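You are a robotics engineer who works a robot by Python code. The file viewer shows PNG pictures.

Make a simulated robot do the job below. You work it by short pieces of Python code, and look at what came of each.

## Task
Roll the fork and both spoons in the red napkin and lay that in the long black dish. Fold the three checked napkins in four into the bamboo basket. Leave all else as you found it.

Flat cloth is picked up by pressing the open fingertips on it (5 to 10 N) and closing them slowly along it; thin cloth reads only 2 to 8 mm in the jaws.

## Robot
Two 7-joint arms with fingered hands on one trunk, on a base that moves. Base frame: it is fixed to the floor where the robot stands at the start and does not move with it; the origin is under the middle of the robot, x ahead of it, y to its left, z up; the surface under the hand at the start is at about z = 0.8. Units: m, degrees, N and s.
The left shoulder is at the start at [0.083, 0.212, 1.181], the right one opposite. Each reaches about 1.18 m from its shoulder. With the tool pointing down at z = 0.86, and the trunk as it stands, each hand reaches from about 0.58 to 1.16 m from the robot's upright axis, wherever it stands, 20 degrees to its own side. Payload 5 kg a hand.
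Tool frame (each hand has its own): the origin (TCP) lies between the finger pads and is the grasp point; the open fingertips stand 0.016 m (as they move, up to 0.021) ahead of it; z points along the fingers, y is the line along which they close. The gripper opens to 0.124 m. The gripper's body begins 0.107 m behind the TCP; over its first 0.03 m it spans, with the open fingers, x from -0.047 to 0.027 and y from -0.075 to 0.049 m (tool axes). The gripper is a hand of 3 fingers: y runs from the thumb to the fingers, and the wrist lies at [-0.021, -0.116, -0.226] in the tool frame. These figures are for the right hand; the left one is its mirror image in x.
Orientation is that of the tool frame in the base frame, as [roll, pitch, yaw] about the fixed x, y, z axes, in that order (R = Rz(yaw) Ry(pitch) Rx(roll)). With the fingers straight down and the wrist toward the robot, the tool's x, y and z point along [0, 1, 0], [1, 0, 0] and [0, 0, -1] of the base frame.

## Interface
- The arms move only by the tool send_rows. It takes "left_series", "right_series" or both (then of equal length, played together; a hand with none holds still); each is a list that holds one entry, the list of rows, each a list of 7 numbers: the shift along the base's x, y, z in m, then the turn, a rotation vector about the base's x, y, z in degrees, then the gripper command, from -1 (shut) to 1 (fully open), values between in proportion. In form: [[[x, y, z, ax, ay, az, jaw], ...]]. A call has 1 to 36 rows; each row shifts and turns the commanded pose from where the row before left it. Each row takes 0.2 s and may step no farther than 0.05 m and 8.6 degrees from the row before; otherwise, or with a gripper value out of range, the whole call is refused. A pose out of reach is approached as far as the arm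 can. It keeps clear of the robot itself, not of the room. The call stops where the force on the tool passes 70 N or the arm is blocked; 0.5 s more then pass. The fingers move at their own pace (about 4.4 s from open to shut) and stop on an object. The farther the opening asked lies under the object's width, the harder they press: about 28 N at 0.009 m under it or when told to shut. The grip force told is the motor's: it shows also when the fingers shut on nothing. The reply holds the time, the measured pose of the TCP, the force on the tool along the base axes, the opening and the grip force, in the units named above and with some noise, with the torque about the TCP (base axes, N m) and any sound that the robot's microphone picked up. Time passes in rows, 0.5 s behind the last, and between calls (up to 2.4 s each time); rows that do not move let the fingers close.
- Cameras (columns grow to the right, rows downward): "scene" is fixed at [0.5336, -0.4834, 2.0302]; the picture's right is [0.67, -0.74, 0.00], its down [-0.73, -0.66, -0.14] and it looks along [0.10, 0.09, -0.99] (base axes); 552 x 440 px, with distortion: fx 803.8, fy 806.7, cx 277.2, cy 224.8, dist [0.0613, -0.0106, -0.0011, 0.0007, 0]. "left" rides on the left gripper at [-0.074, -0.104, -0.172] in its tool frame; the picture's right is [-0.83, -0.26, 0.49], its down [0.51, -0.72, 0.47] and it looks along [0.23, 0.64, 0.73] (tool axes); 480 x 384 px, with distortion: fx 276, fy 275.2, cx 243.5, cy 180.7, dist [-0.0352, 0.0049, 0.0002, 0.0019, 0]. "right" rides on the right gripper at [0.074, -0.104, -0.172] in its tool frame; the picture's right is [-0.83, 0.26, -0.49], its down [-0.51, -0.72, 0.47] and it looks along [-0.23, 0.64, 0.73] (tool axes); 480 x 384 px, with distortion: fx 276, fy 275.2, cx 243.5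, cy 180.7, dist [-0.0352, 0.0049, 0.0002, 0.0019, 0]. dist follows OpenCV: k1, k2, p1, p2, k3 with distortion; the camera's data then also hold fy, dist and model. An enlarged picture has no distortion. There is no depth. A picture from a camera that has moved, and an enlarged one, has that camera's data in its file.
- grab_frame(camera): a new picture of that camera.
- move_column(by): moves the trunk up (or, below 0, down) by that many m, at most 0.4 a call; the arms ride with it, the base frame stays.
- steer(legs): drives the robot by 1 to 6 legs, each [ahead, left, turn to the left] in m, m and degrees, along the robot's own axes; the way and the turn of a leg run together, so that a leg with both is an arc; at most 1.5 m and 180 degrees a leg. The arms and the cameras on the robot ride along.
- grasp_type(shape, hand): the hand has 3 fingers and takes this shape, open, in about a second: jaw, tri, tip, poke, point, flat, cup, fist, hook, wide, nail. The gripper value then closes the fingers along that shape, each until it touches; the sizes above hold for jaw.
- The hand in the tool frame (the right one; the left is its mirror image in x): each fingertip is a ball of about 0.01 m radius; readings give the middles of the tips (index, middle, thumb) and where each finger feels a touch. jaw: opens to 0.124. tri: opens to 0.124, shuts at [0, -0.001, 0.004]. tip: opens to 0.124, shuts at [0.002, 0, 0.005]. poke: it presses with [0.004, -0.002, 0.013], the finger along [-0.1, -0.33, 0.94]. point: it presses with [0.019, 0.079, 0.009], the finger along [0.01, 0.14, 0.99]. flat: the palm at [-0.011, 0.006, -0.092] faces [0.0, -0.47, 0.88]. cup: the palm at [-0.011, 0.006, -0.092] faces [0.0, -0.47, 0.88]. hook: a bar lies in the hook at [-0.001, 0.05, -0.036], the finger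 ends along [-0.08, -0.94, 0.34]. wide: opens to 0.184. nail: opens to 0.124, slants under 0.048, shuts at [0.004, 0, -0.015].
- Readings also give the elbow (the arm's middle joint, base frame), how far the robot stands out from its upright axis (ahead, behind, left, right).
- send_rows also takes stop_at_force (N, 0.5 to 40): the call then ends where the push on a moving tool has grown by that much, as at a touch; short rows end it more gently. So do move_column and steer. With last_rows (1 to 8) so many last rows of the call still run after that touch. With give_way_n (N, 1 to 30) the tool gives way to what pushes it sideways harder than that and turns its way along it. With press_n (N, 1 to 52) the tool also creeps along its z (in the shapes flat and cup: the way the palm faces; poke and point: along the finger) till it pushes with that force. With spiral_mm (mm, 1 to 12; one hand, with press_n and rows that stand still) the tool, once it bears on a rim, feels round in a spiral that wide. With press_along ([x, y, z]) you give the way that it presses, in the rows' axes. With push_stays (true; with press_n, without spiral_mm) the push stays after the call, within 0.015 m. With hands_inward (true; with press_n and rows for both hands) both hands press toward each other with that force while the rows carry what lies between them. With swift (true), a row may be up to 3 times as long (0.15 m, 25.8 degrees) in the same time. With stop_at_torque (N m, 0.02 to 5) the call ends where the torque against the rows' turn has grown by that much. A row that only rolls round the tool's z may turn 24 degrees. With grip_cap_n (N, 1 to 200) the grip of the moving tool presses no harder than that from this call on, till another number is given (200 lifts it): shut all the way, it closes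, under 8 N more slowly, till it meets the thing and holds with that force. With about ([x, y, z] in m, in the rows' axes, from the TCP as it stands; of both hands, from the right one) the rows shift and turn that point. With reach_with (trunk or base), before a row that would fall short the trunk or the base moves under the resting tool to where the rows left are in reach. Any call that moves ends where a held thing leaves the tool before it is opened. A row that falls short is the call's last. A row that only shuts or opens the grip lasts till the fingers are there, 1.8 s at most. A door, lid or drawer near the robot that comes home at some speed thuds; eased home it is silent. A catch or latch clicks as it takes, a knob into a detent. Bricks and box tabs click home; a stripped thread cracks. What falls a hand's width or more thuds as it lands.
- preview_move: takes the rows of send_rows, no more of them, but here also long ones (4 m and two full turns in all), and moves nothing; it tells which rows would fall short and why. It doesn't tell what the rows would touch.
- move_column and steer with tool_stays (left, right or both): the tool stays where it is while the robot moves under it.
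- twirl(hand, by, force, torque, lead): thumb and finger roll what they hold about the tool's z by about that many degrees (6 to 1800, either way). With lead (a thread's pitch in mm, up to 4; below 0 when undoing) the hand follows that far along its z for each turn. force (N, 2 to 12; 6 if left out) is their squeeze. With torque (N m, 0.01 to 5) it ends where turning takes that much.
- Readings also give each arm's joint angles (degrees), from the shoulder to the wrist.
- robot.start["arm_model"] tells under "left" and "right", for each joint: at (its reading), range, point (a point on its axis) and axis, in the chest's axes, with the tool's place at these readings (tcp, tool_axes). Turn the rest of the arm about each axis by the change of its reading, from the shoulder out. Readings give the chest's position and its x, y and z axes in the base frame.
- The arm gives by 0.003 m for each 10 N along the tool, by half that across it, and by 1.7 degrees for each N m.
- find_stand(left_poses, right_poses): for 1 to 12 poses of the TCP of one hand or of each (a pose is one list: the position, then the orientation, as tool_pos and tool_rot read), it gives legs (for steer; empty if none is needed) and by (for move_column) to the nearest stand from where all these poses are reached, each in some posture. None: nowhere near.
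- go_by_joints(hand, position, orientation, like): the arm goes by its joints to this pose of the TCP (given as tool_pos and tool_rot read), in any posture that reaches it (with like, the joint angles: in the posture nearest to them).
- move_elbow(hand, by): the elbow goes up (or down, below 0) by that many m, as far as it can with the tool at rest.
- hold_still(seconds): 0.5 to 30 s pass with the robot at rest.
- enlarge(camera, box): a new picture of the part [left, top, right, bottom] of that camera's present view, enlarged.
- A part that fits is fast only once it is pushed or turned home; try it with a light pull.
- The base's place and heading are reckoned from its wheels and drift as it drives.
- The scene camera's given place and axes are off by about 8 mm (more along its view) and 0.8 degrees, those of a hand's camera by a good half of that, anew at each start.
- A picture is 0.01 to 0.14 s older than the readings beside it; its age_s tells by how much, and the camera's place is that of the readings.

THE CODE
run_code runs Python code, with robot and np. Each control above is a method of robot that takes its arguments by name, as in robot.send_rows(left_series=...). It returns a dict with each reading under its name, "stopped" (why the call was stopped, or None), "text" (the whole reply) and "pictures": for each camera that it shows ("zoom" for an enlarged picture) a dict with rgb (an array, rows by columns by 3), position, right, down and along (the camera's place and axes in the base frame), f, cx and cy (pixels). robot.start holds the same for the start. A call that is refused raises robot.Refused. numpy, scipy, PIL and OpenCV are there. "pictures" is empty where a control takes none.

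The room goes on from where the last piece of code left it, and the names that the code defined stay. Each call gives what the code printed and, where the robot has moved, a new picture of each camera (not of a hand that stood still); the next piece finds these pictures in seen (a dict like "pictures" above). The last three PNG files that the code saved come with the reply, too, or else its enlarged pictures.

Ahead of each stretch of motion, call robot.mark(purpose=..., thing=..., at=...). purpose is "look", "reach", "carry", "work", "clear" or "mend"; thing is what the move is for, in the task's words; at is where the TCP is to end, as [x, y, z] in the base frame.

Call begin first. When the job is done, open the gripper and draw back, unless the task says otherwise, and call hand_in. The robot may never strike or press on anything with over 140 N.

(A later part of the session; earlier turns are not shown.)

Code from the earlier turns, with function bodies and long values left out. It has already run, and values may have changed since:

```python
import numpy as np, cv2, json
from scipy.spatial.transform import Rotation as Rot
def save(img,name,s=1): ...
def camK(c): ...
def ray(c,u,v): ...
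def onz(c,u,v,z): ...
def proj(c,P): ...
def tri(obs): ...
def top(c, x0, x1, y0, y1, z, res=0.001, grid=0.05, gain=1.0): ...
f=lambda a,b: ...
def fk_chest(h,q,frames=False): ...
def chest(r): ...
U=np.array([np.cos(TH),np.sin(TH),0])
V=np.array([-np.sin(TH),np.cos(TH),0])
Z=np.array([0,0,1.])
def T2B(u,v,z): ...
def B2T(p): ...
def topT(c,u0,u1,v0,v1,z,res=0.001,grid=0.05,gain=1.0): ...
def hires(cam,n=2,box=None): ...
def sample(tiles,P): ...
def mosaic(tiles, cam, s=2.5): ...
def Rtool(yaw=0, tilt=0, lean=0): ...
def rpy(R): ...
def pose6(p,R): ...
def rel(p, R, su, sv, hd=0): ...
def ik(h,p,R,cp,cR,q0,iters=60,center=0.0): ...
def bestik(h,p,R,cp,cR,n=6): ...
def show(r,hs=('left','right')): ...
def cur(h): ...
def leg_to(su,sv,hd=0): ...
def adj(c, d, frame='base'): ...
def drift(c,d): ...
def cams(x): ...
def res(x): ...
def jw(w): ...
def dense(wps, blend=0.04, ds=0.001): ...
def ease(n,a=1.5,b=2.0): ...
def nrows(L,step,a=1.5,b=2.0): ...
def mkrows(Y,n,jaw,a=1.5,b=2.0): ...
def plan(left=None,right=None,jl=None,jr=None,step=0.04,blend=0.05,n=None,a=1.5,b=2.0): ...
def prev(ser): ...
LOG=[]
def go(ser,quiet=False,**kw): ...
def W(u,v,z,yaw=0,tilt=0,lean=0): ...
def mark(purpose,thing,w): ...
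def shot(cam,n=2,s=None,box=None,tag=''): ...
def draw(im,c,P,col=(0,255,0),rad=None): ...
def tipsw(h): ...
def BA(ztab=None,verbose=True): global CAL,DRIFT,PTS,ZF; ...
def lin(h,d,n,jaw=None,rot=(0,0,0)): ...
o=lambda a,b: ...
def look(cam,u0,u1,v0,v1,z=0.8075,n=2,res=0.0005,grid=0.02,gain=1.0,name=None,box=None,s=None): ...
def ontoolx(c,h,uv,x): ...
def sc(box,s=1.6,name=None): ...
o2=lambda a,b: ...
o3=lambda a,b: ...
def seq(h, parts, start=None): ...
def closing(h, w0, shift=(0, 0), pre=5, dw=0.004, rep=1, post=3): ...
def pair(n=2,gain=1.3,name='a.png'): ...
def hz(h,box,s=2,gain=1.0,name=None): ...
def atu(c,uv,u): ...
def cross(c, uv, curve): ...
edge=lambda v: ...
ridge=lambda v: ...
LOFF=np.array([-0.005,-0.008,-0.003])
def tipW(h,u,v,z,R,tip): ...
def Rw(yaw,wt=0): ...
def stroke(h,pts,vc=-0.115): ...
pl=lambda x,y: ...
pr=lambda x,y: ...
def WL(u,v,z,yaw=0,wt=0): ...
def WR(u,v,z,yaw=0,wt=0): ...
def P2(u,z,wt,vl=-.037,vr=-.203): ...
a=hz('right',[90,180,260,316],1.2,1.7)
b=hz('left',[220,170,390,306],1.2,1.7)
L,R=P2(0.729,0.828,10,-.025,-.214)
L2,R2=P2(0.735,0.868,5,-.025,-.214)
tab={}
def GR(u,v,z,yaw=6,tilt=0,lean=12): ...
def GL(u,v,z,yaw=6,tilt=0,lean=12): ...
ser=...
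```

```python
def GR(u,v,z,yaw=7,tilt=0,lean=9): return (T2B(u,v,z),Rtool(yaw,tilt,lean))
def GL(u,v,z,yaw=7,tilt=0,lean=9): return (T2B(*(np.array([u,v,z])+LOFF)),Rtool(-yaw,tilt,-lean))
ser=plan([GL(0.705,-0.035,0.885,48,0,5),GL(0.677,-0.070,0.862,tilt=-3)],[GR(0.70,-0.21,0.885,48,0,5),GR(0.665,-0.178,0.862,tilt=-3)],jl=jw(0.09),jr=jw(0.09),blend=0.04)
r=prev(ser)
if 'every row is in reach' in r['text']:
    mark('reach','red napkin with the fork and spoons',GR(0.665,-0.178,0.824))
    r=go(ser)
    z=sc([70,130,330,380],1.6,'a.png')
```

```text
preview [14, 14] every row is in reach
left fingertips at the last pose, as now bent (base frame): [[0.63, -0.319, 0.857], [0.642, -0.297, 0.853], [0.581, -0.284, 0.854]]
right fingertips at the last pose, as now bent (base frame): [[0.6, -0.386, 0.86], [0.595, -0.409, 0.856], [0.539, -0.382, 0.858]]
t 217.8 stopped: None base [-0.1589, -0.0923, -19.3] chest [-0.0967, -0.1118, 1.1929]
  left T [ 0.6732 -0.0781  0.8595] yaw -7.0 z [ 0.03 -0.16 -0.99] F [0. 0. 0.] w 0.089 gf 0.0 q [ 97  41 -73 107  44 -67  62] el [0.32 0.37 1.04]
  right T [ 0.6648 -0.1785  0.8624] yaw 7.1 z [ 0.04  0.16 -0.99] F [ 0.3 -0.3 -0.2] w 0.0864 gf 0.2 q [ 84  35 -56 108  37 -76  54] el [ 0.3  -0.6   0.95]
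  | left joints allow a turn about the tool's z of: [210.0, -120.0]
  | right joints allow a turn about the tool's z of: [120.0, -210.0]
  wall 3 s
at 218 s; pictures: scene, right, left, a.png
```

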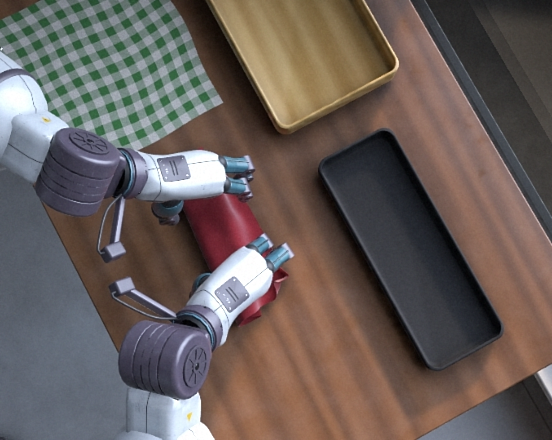

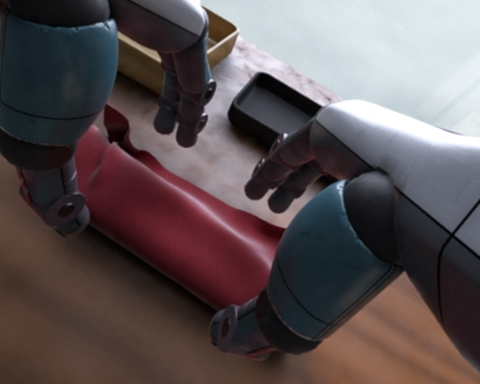

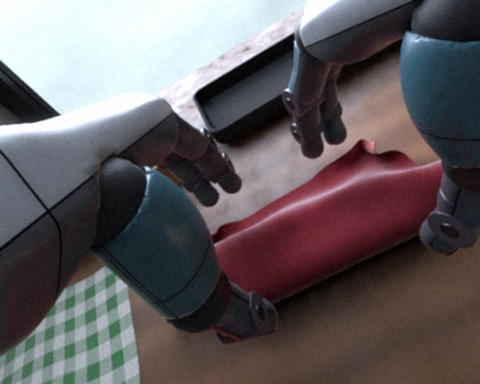

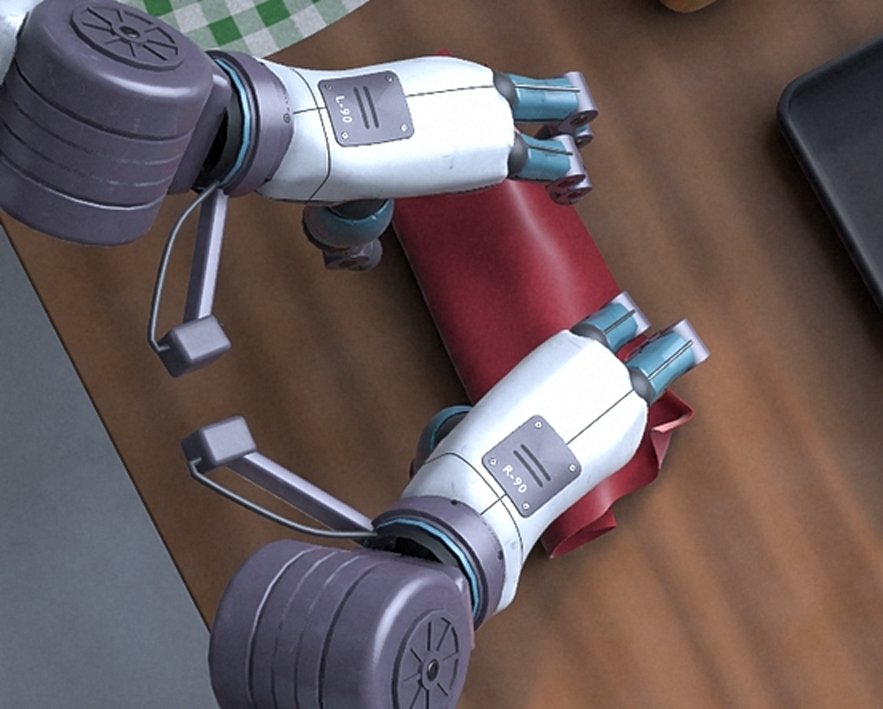

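```python
ser=plan([GL(0.677,-0.070,0.8235,tilt=-3)],[GR(0.665,-0.178,0.8235,tilt=-3)],step=0.01)
r=go(ser,stop_at_force=4)
for h in ('left','right'): print([B2T(t).round(4) for t in tipsw(h)])
ser={}
for h in ('left','right'):
    rows=[]
    for w in np.arange(0.086,0.052,-0.005): rows+=lin(h,(0,0,0),1,jw(w))
    ser[h+'_series']=[rows]
r=go(ser,grip_cap_n=10)
a,b=pair()
```

```text
t 220.1 stopped: None base [-0.1589, -0.0923, -19.3] chest [-0.0968, -0.1116, 1.1927]
  left T [ 0.671  -0.0785  0.8202] yaw -7.1 z [ 0.03 -0.16 -0.99] F [-0.   0.1  0.2] w 0.089 gf 0.1 q [ 95  41 -74 106  41 -64  63] el [0.31 0.36 1.02]
  right T [ 0.6654 -0.1781  0.823 ] yaw 7.2 z [ 0.03  0.16 -0.99] F [ 0.3 -0.2 -0.1] w 0.0864 gf 0.0 q [ 82  35 -56 106  35 -74  54] el [ 0.29 -0.6   0.94]
  | left joints allow a turn about the tool's z of: [210.0, -120.0]
  | right joints allow a turn about the tool's z of: [120.0, -210.0]
  wall 8 s
[array([ 0.7237, -0.0945,  0.8194]), array([ 0.7262, -0.0706,  0.8156]), array([ 0.6144, -0.0727,  0.8149])]
[array([ 0.7181, -0.1613,  0.8218]), array([ 0.7209, -0.1864,  0.8188]), array([ 0.6117, -0.1836,  0.8174])]
t 223.6 stopped: None base [-0.1589, -0.0923, -19.3] chest [-0.0967, -0.1117, 1.1927]
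  left T [ 0.671  -0.0779  0.82  ] yaw -7.1 z [ 0.03 -0.16 -0.99] F [0.  0.  0.1] w 0.055 gf 0.1 q [ 95  41 -74 106  41 -64  63] el [0.31 0.36 1.02]
  right T [ 0.6655 -0.1782  0.8231] yaw 7.2 z [ 0.03  0.16 -0.99] F [ 0.2 -0.2  0. ] w 0.0429 gf 0.9 q [ 82  35 -56 106  35 -74  54] el [ 0.29 -0.6   0.94]
  | left joints allow a turn about the tool's z of: [210.0, -120.0]
  | right joints allow a turn about the tool's z of: [120.0, -210.0]
  wall 32 s
at 224 s; pictures: scene, right, left, a.png
```

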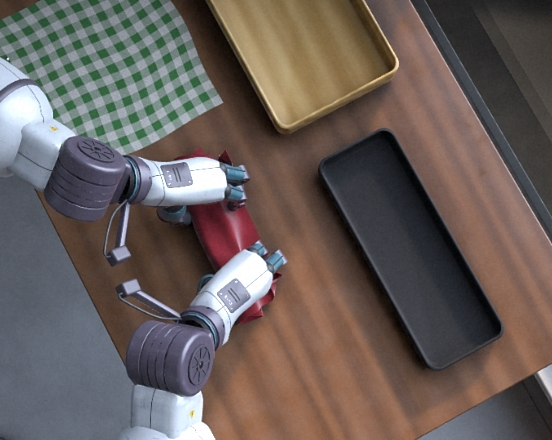

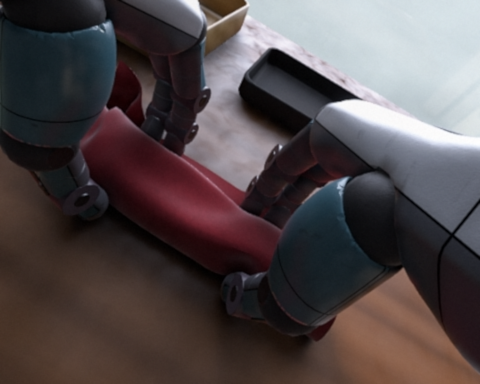

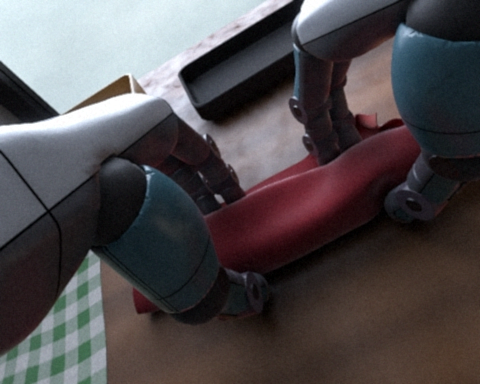

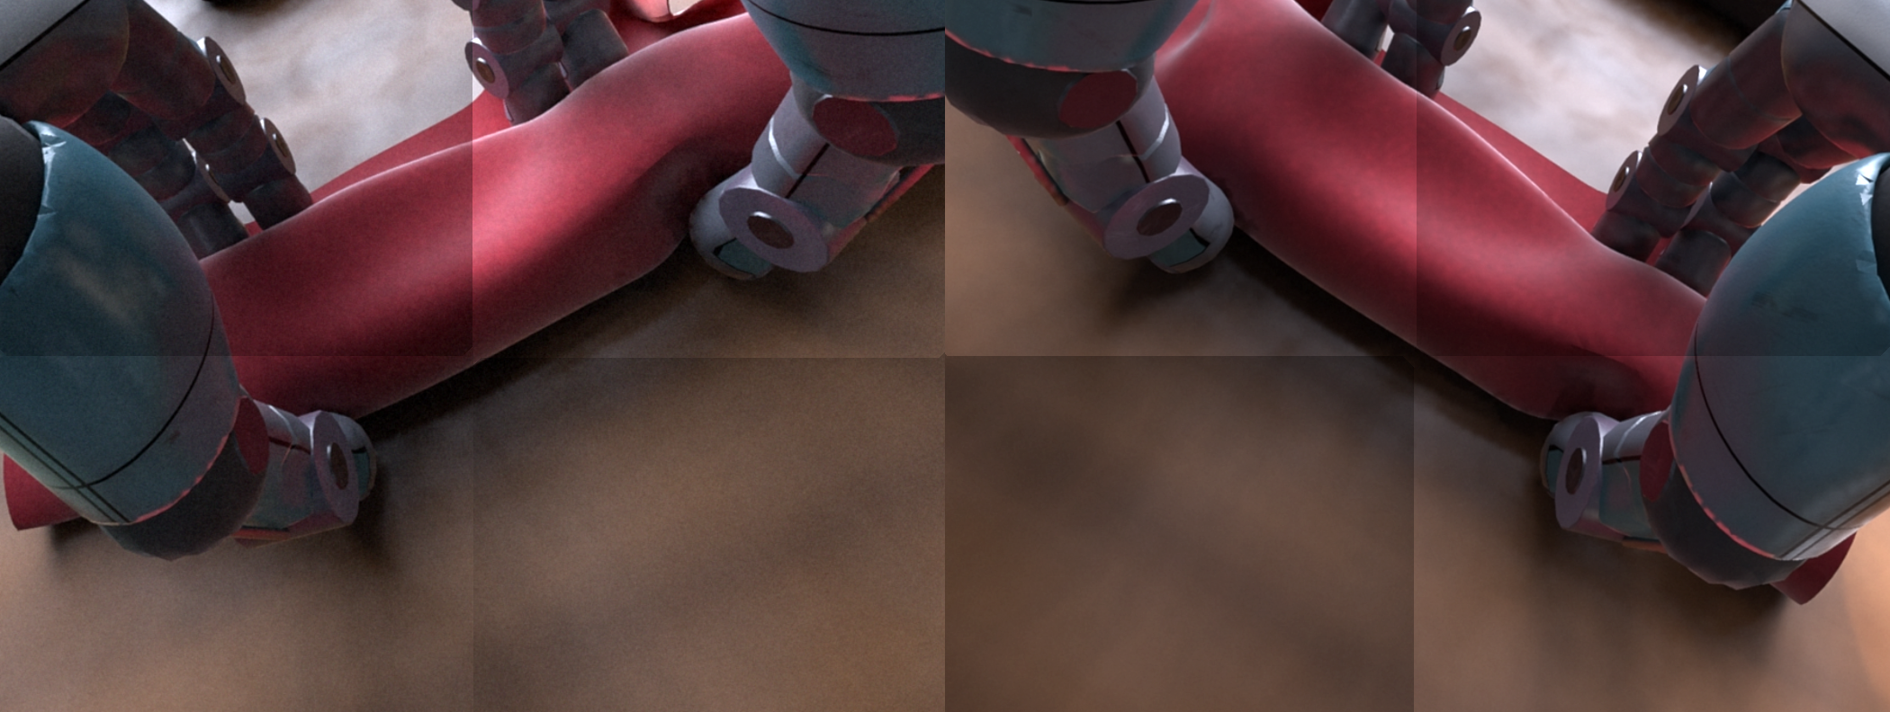

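```python
ser={}
for h,w0 in (('left',0.051),('right',0.042)):
    rows=[]
    for w in np.linspace(w0,0.012,9): rows+=lin(h,(0,0,0),1,jw(w))
    rows+=lin(h,(0,0,0),4,-1.0)
    ser[h+'_series']=[rows]
r=go(ser,grip_cap_n=10)
for h in ('left','right'): print([B2T(t).round(4) for t in tipsw(h)])
a,b=pair()
z=sc([70,130,330,380],1.6,'b.png')
```

```text
t 227.2 stopped: None base [-0.1589, -0.0923, -19.3] chest [-0.097, -0.1116, 1.1928]
  left T [ 0.6708 -0.0783  0.8207] yaw -7.1 z [ 0.03 -0.16 -0.99] F [-0.1 -1.3  1.4] w 0.0234 gf 9.6 q [ 95  41 -74 106  41 -64  63] el [0.31 0.36 1.02]
  right T [ 0.6651 -0.178   0.8243] yaw 7.1 z [ 0.03  0.16 -0.99] F [0.8 0.8 2.5] w 0.0122 gf 9.6 q [ 82  35 -56 106  36 -74  54] el [ 0.29 -0.6   0.94]
  | left joints allow a turn about the tool's z of: [210.0, -120.0]
  | right joints allow a turn about the tool's z of: [120.0, -210.0]
  wall 48 s
[array([ 0.688 , -0.0901,  0.819 ]), array([ 0.6937, -0.0657,  0.815 ]), array([ 0.6541, -0.0772,  0.8176])]
[array([ 0.6799, -0.1666,  0.8216]), array([ 0.6818, -0.1904,  0.8194]), array([ 0.6533, -0.1782,  0.8224])]
at 227 s; pictures: scene, right, left, a.png, b.png
```

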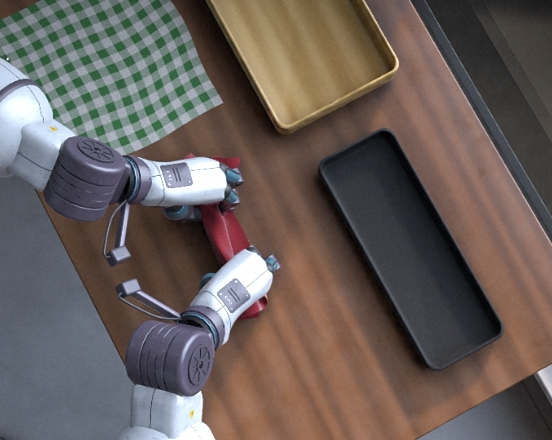

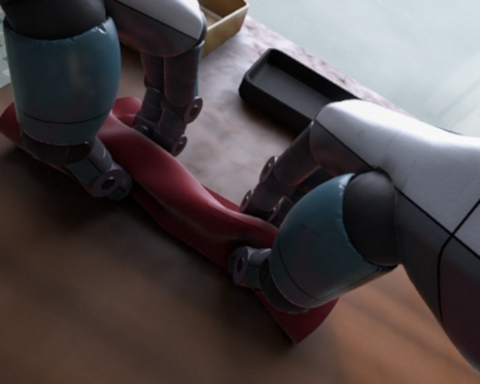

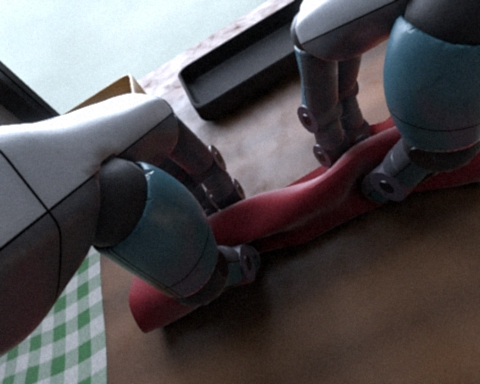

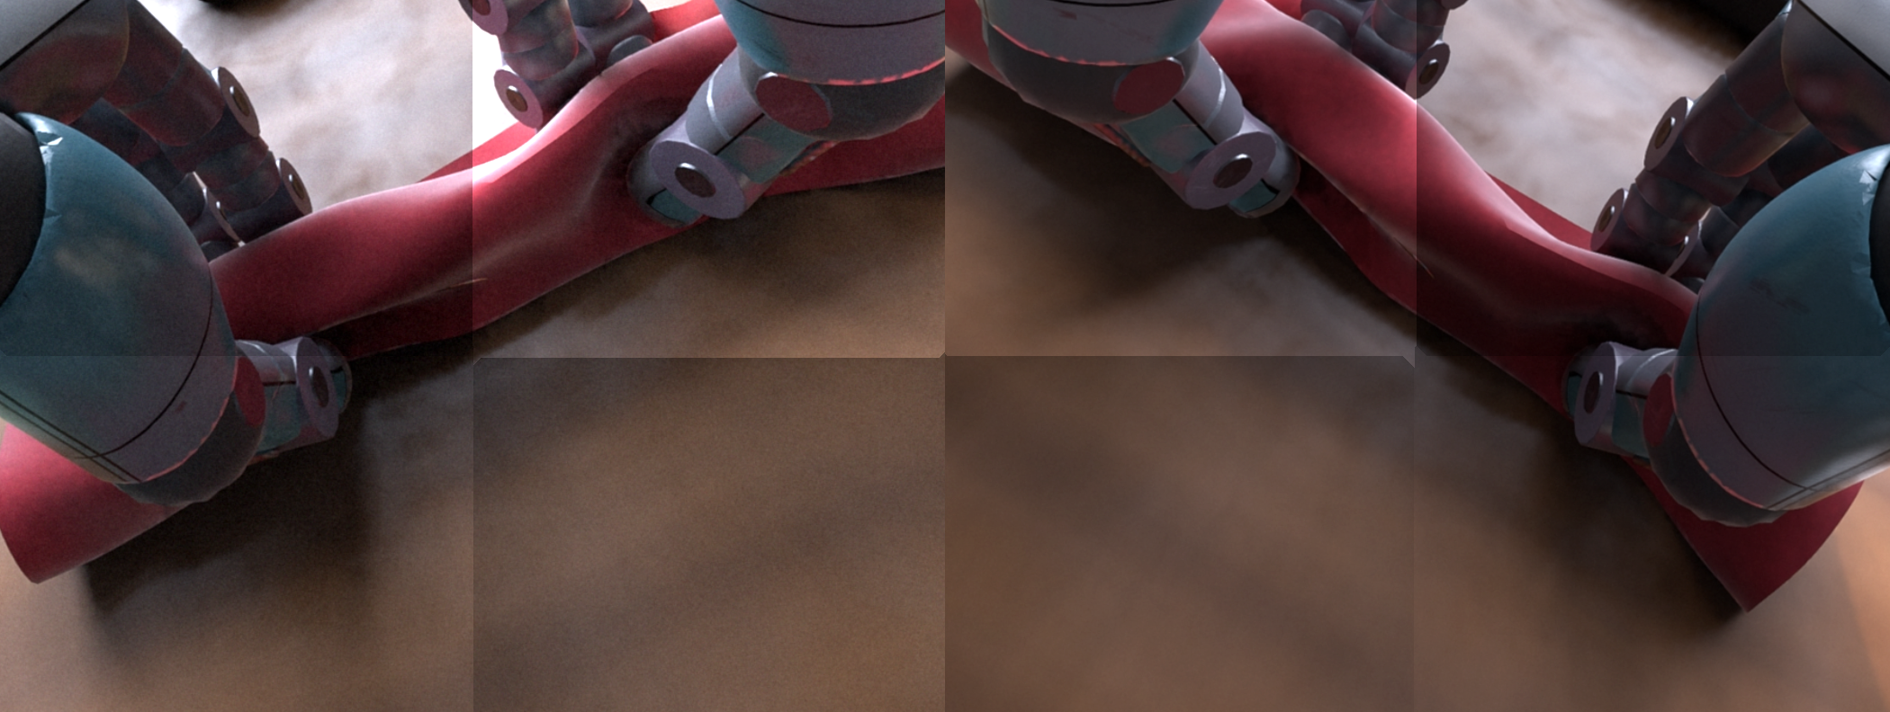

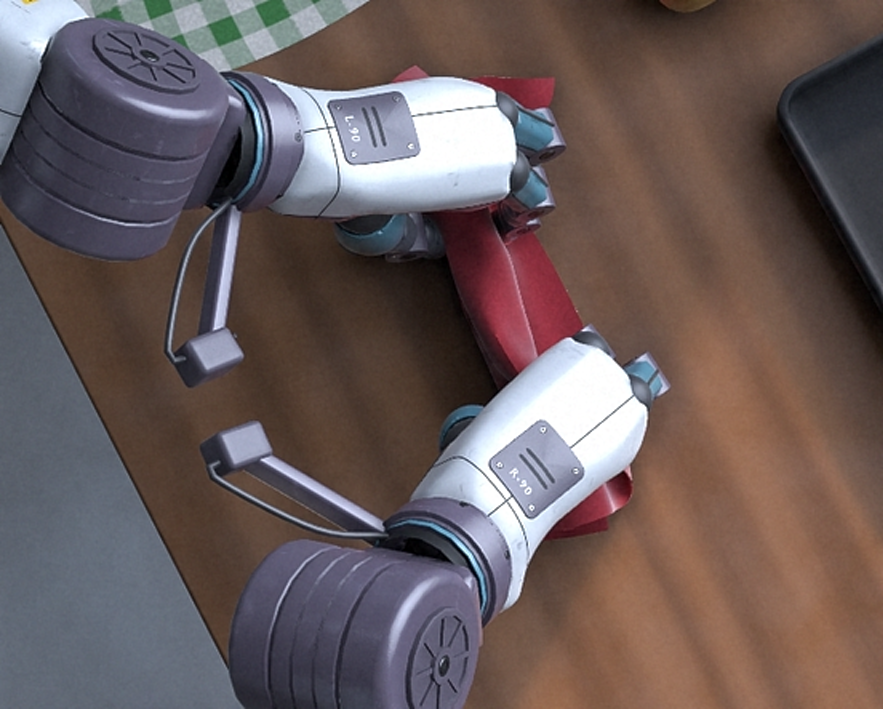

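```python
mark('carry','red napkin with the fork and spoons',GR(0.91,-0.32,0.832))
ser={h+'_series':[lin(h,(0,0,0.016),4)+lin(h,(0.004,-0.002,0.018),3)] for h in ('left','right')}
r=go(ser)
a,b=pair()
z=sc([70,130,330,380],1.6,'b.png')
```

```text
t 229.2 stopped: None base [-0.1589, -0.0923, -19.3] chest [-0.0965, -0.1118, 1.1925]
  left T [ 0.6755 -0.0803  0.8539] yaw -7.2 z [ 0.03 -0.16 -0.99] F [-0.5 -0.5 -1. ] w 0.0141 gf 10.4 q [ 97  41 -73 106  44 -67  62] el [0.32 0.36 1.03]
  right T [ 0.6698 -0.1803  0.8572] yaw 7.2 z [ 0.03  0.16 -0.99] F [ 0.4  0.4 -0.7] w 0.009 gf 9.4 q [ 84  35 -56 107  38 -76  54] el [ 0.3  -0.6   0.95]
  | left joints allow a turn about the tool's z of: [210.0, -120.0]
  | right joints allow a turn about the tool's z of: [120.0, -210.0]
  wall 27 s
at 230 s; pictures: scene, right, left, a.png, b.png
```

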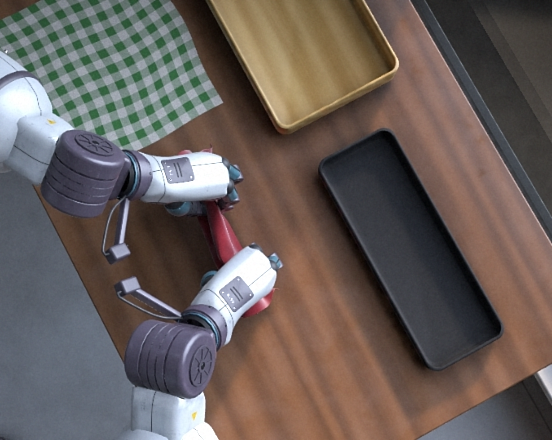

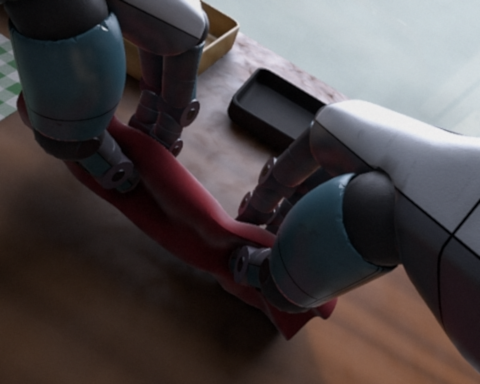

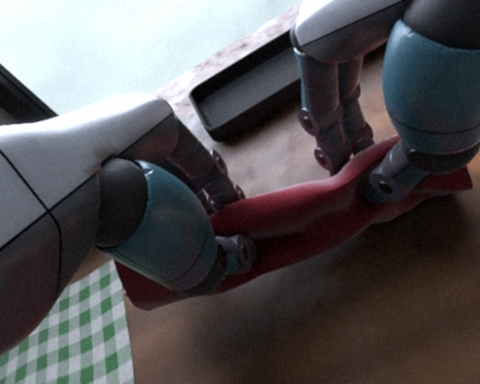

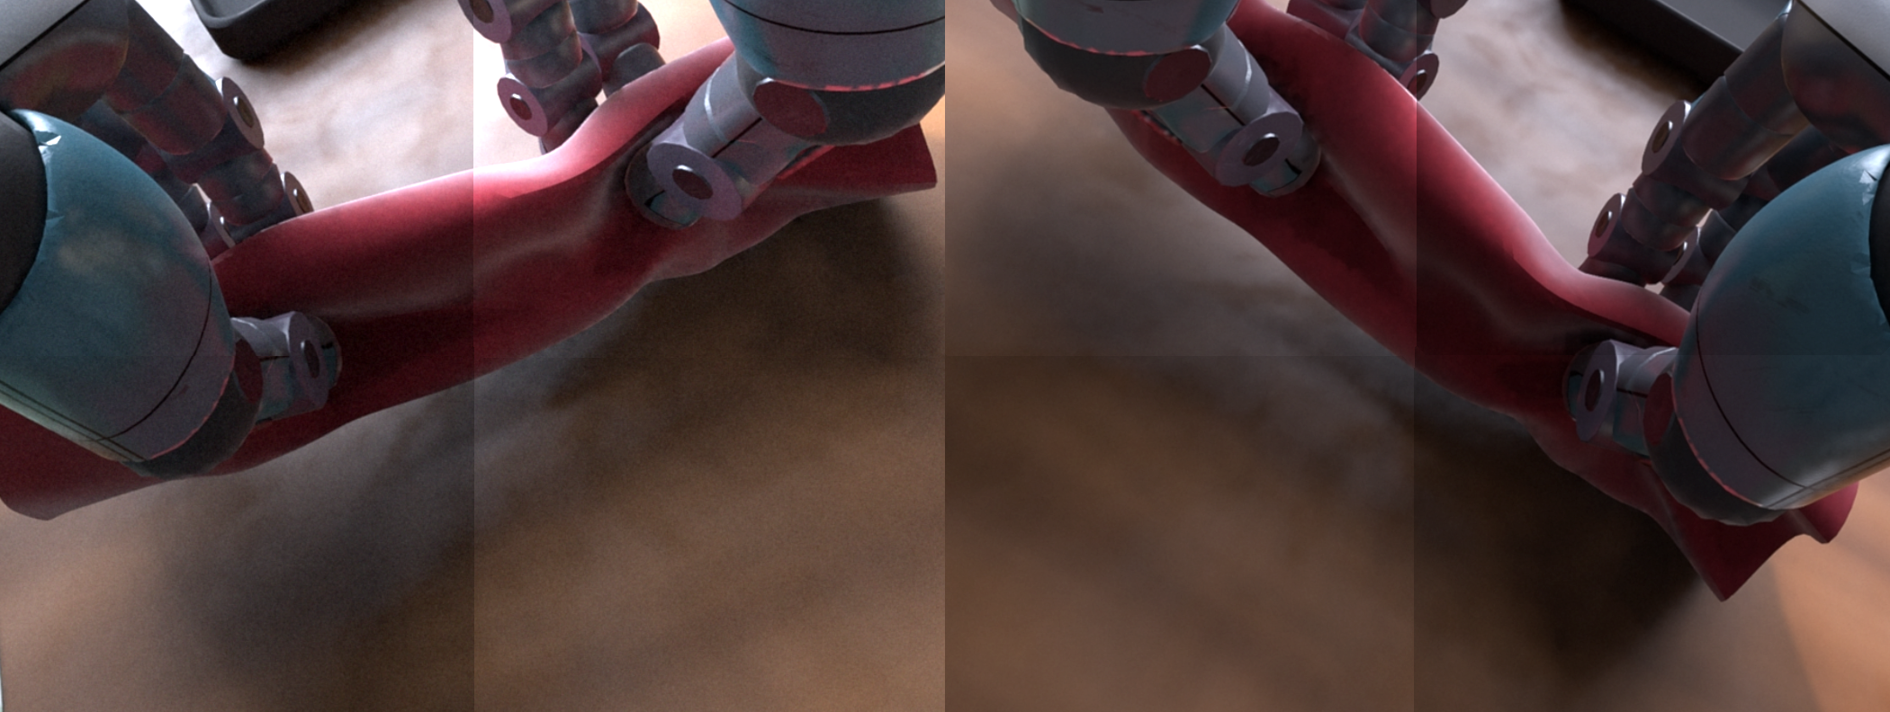

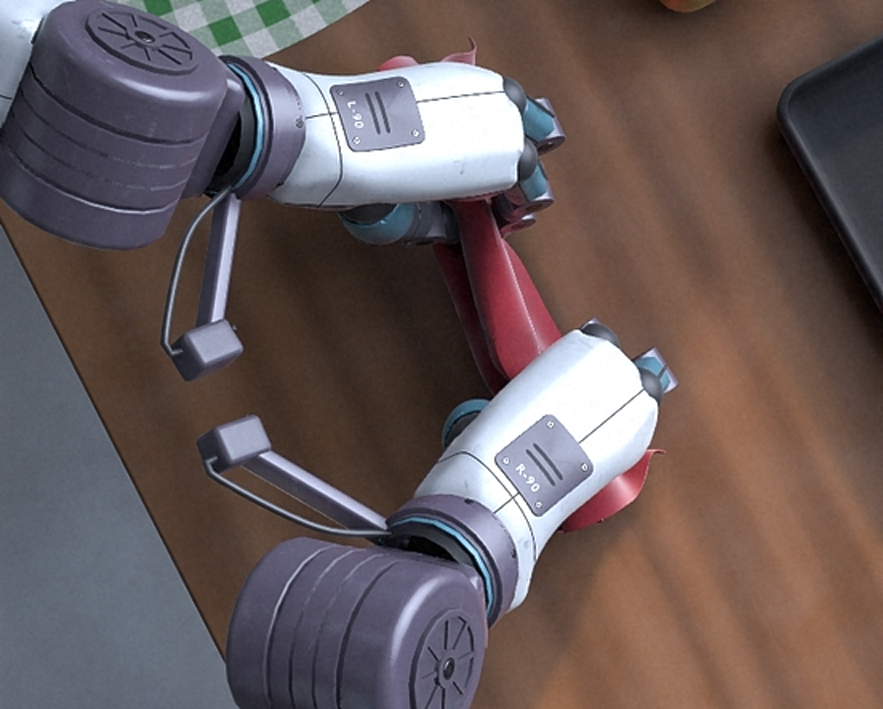

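```python
def sideU(c,u,v0,v1,z0,z1,res=0.0004,grid=0.02,gain=1.0):
    zs=np.arange(z1,z0,-res); ys=np.arange(v1,v0,-res)
    Zz,Y=np.meshgrid(zs,ys,indexing='ij')
    P=u*U+Y[...,None]*V+Zz[...,None]*Z
    uv=proj(c,P).astype(np.float32)
    im=cv2.remap(np.ascontiguousarray(c['rgb']),uv[...,0],uv[...,1],cv2.INTER_CUBIC)
    im=np.clip(im.astype(float)*gain,0,255).astype(np.uint8); ov=im.copy()
    for x in np.arange(np.ceil(z0/grid)*grid,z1,grid):
        r=int(round((z1-x)/res)); cv2.line(ov,(0,r),(im.shape[1],r),(255,255,0),1); cv2.putText(im,'%.2f'%x,(2,r-2),cv2.FONT_HERSHEY_SIMPLEX,0.4,(0,255,255),1)
    for y in np.arange(np.ceil(v0/grid)*grid,v1,grid):
        cc=int(round((v1-y)/res)); cv2.line(ov,(cc,0),(cc,im.shape[0]),(255,255,0),1); cv2.putText(im,'%.2f'%y,(cc+2,12),cv2.FONT_HERSHEY_SIMPLEX,0.4,(0,255,255),1)
    return cv2.addWeighted(ov,0.3,im,0.7,0)
a=shot('left',2); b=shot('right',2)
save(np.concatenate([sideU(a,0.665,-0.3,0.06,0.76,0.92,gain=1.8),sideU(b,0.665,-0.3,0.06,0.76,0.92,gain=1.8)],0),'a.png',1.3)
c,im=look('scene',0.80,1.04,-0.50,-0.04,z=0.833,res=0.0005,name='b.png',gain=1.6)
```

```text
at 230 s; pictures: a.png, b.png
```

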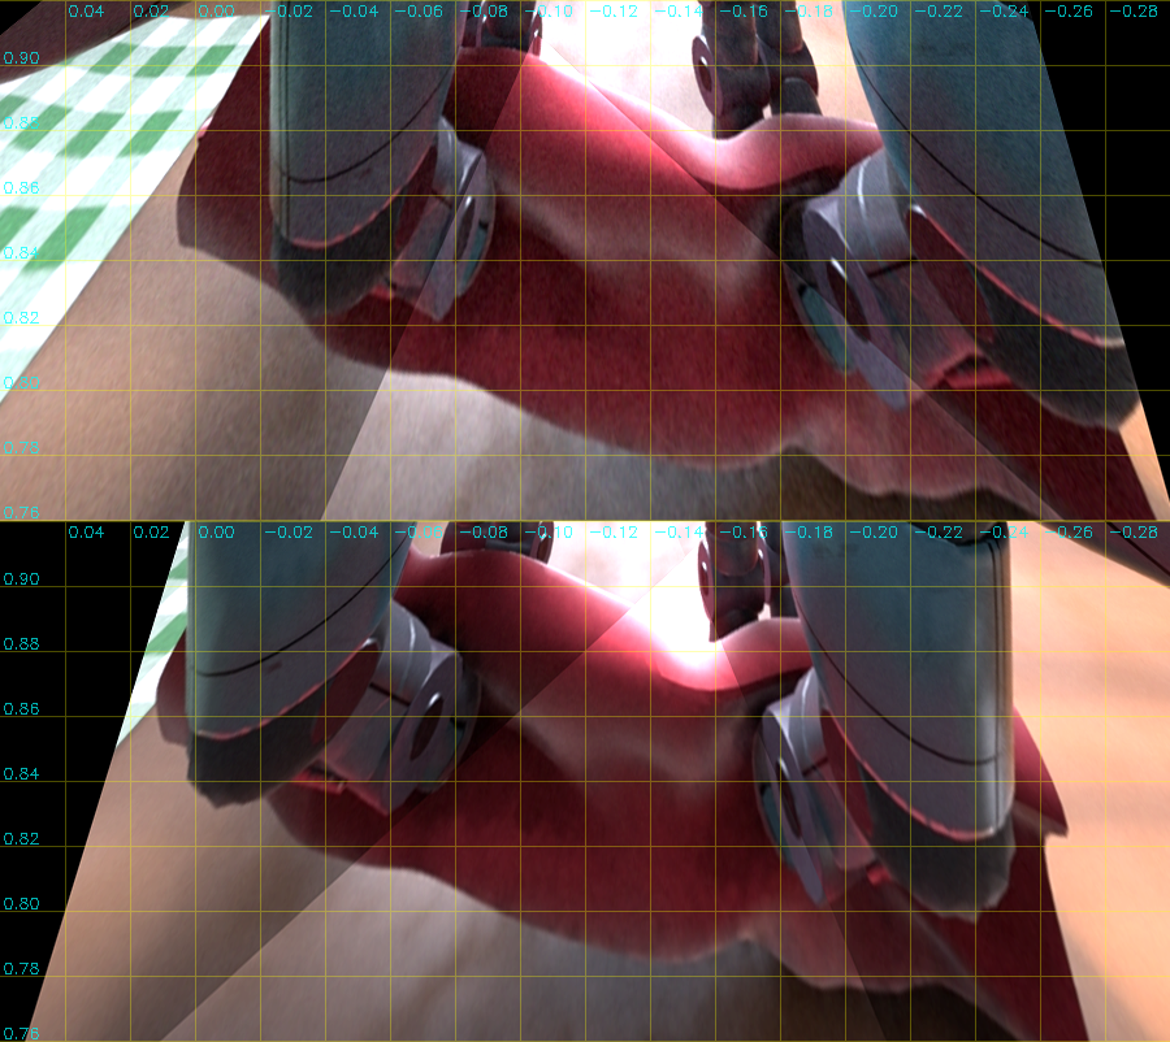

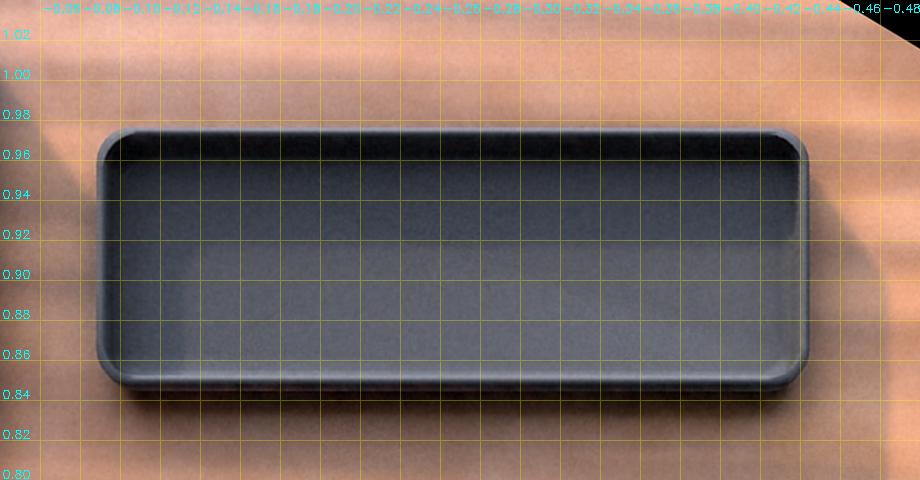

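```python
def both(ds,rot=None,**kw):
    # ds: waypoints of the right TCP in table frame; the left keeps its offset
    pl,Rl=cur('left'); pr,Rr=cur('right'); off=pl-pr
    wl=[];wr=[]
    for i,d in enumerate(ds):
        Q=np.eye(3) if rot is None else Rot.from_rotvec(V*np.radians(rot[i])).as_matrix()
        p=T2B(*d); wr.append((p,Q@Rr)); wl.append((p+off,Q@Rl))
    return plan(wl,wr,**kw)
ser=both([(0.695,-0.198,0.905),(0.80,-0.28,0.915),(0.884,-0.329,0.908),(0.887,-0.329,0.876)],step=0.022,blend=0.04)
r=prev(ser)
if 'every row is in reach' in r['text']:
    r=go(ser)
    a,b=pair()
    z=sc([260,100,520,390],1.6,'b.png')
```

```text
preview [17, 17] every row is in reach
left fingertips at the last pose, as now bent (base frame): [[0.772, -0.526, 0.871], [0.785, -0.505, 0.867], [0.756, -0.509, 0.87]]
right fingertips at the last pose, as now bent (base frame): [[0.742, -0.598, 0.873], [0.737, -0.622, 0.87], [0.717, -0.601, 0.874]]
t 233.8 stopped: None base [-0.1589, -0.0923, -19.3] chest [-0.0964, -0.1119, 1.1928]
  left T [ 0.8925 -0.2297  0.8736] yaw -7.2 z [ 0.03 -0.16 -0.99] F [-0.  -2.7 -0.8] w 0.0109 gf 10.2 q [106   9 -72  55  50 -57  44] el [0.43 0.12 1.07]
  right T [ 0.8869 -0.3281  0.8761] yaw 7.3 z [ 0.03  0.16 -0.99] F [ 0.5  2.3 -0.5] w 0.009 gf 9.7 q [ 95  29 -51  66  53 -62  22] el [ 0.36 -0.56  1.01]
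  | left_touch: [-, -, [-0.0021, 0.0006, 0.0032]]
  | left joints allow a turn about the tool's z of: [60.0, -60.0]
  | right joints allow a turn about the tool's z of: [50.0, -60.0]
  wall 53 s
at 239 s; pictures: scene, right, left, a.png, b.png
```

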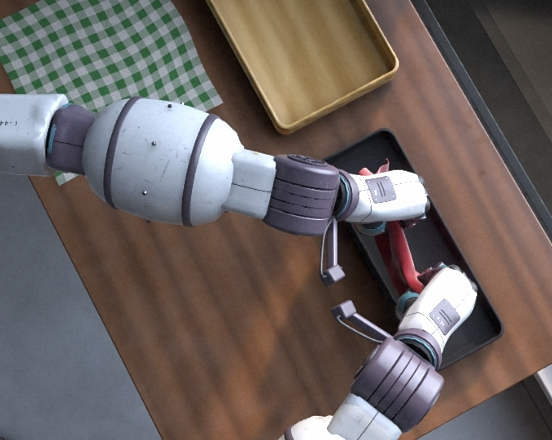

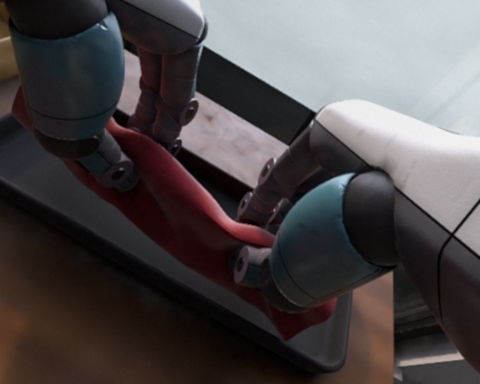

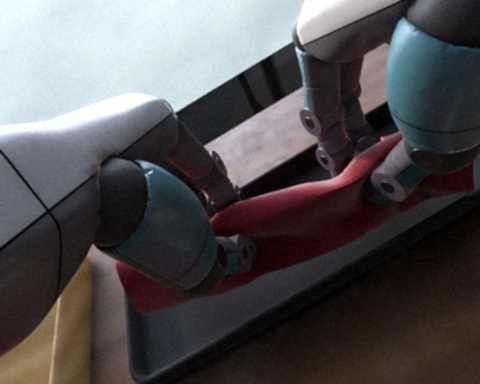

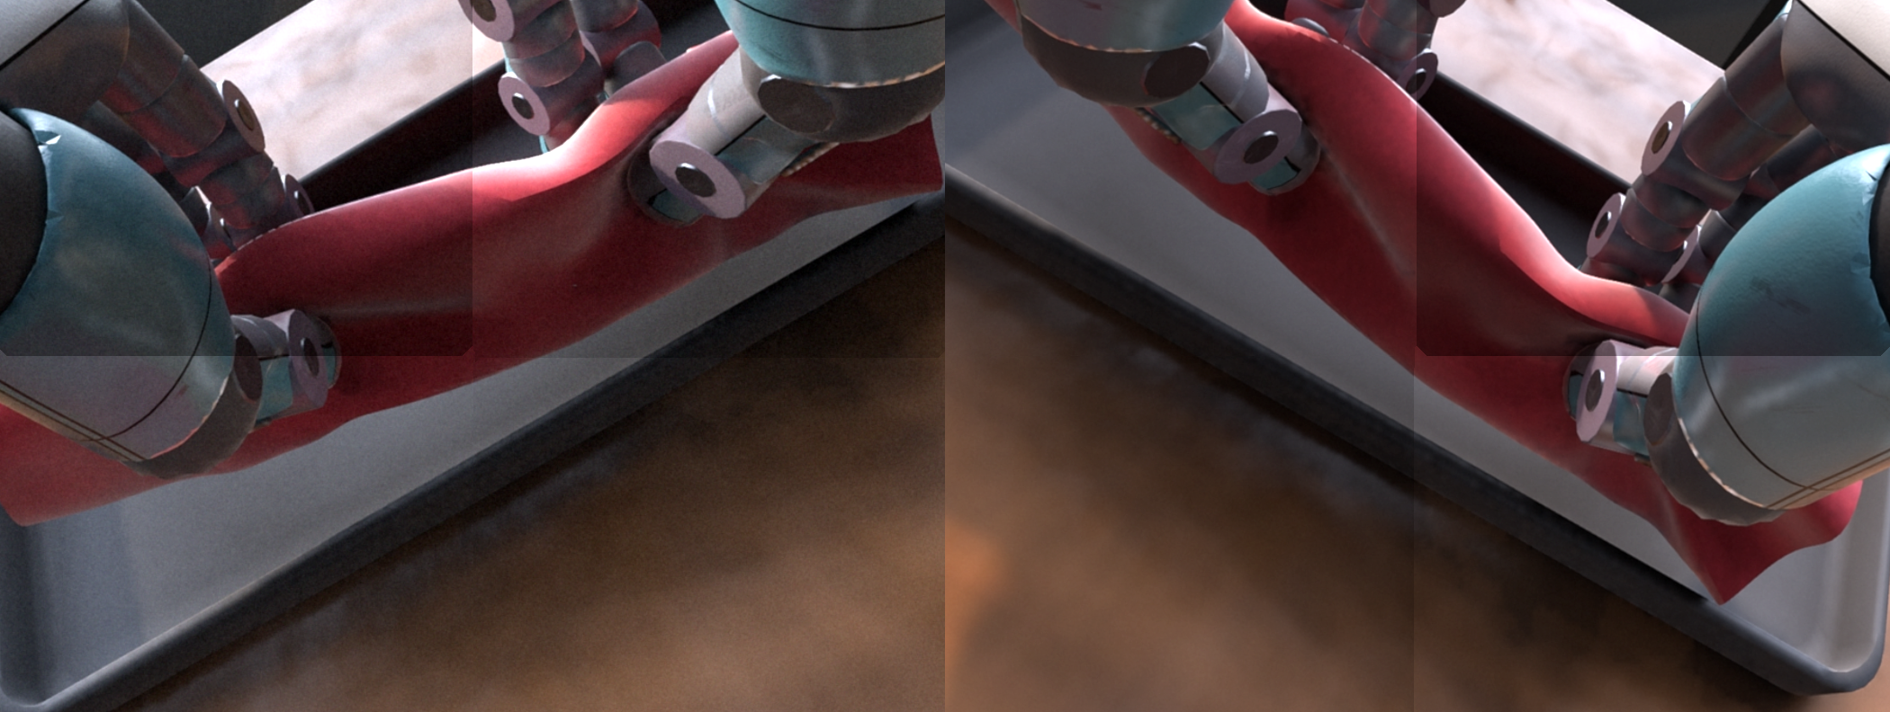

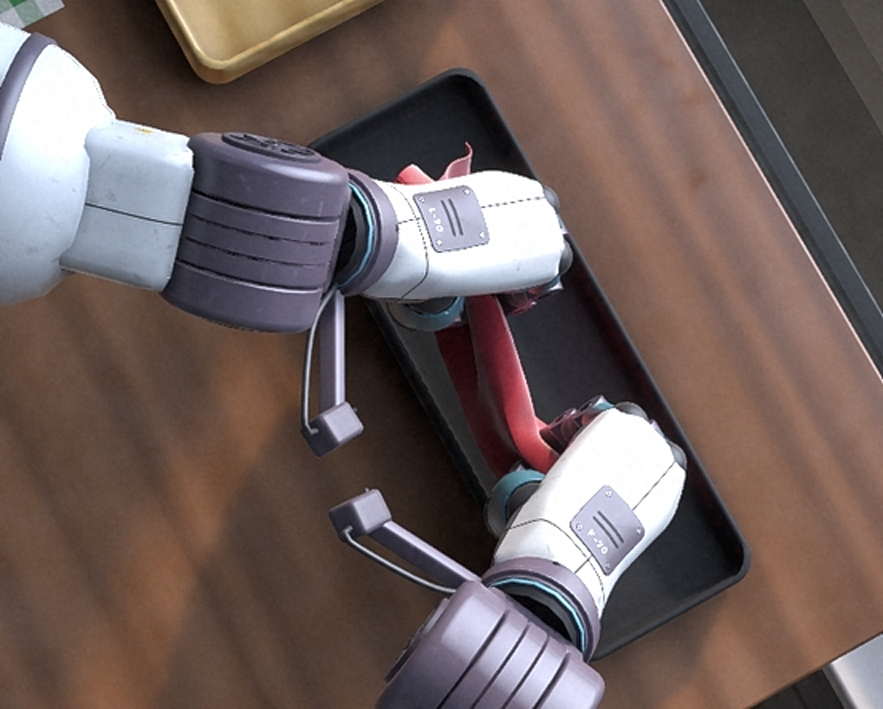

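```python
pl,Rl=cur('left'); pr,Rr=cur('right')
Q=lambda a: Rot.from_rotvec(V*np.radians(a)).as_matrix()
wl=[(pl+T2B(0.002,-0.0015,-0.016),Rl),(pl+T2B(0.011,-0.002,-0.030),Q(-1)@Rl),(pl+T2B(0.021,-0.002,-0.039),Q(-3)@Rl)]
wr=[(pr+T2B(0.006,0.0,-0.016),Rr),(pr+T2B(0.018,0.0,-0.030),Q(-1)@Rr),(pr+T2B(0.029,0.0,-0.039),Q(-3)@Rr)]
ser=plan(wl,wr,step=0.006,blend=0.01)
r=go(ser,stop_at_force=5)
a,b=pair()
z=sc([260,100,520,390],1.6,'b.png')
```

```text
t 245.0 stopped: None base [-0.1589, -0.0923, -19.3] chest [-0.097, -0.1114, 1.1931]
  left T [ 0.9133 -0.2305  0.8345] yaw -7.2 z [ 0.08 -0.15 -0.98] F [ 0.9 -1.1 -0.6] w 0.0102 gf 10.2 q [105   7 -74  50  48 -51  43] el [0.42 0.1  1.06]
  right T [ 0.9155 -0.3279  0.8378] yaw 7.1 z [ 0.08  0.16 -0.98] F [-0.8  0.9  0.5] w 0.009 gf 10.0 q [ 94  26 -51  59  52 -55  18] el [ 0.37 -0.54  1.  ]
  | left joints allow a turn about the tool's z of: [50.0, -60.0]
  | right joints allow a turn about the tool's z of: [50.0, -50.0]
  wall 78 s
at 245 s; pictures: scene, right, left, a.png, b.png
```

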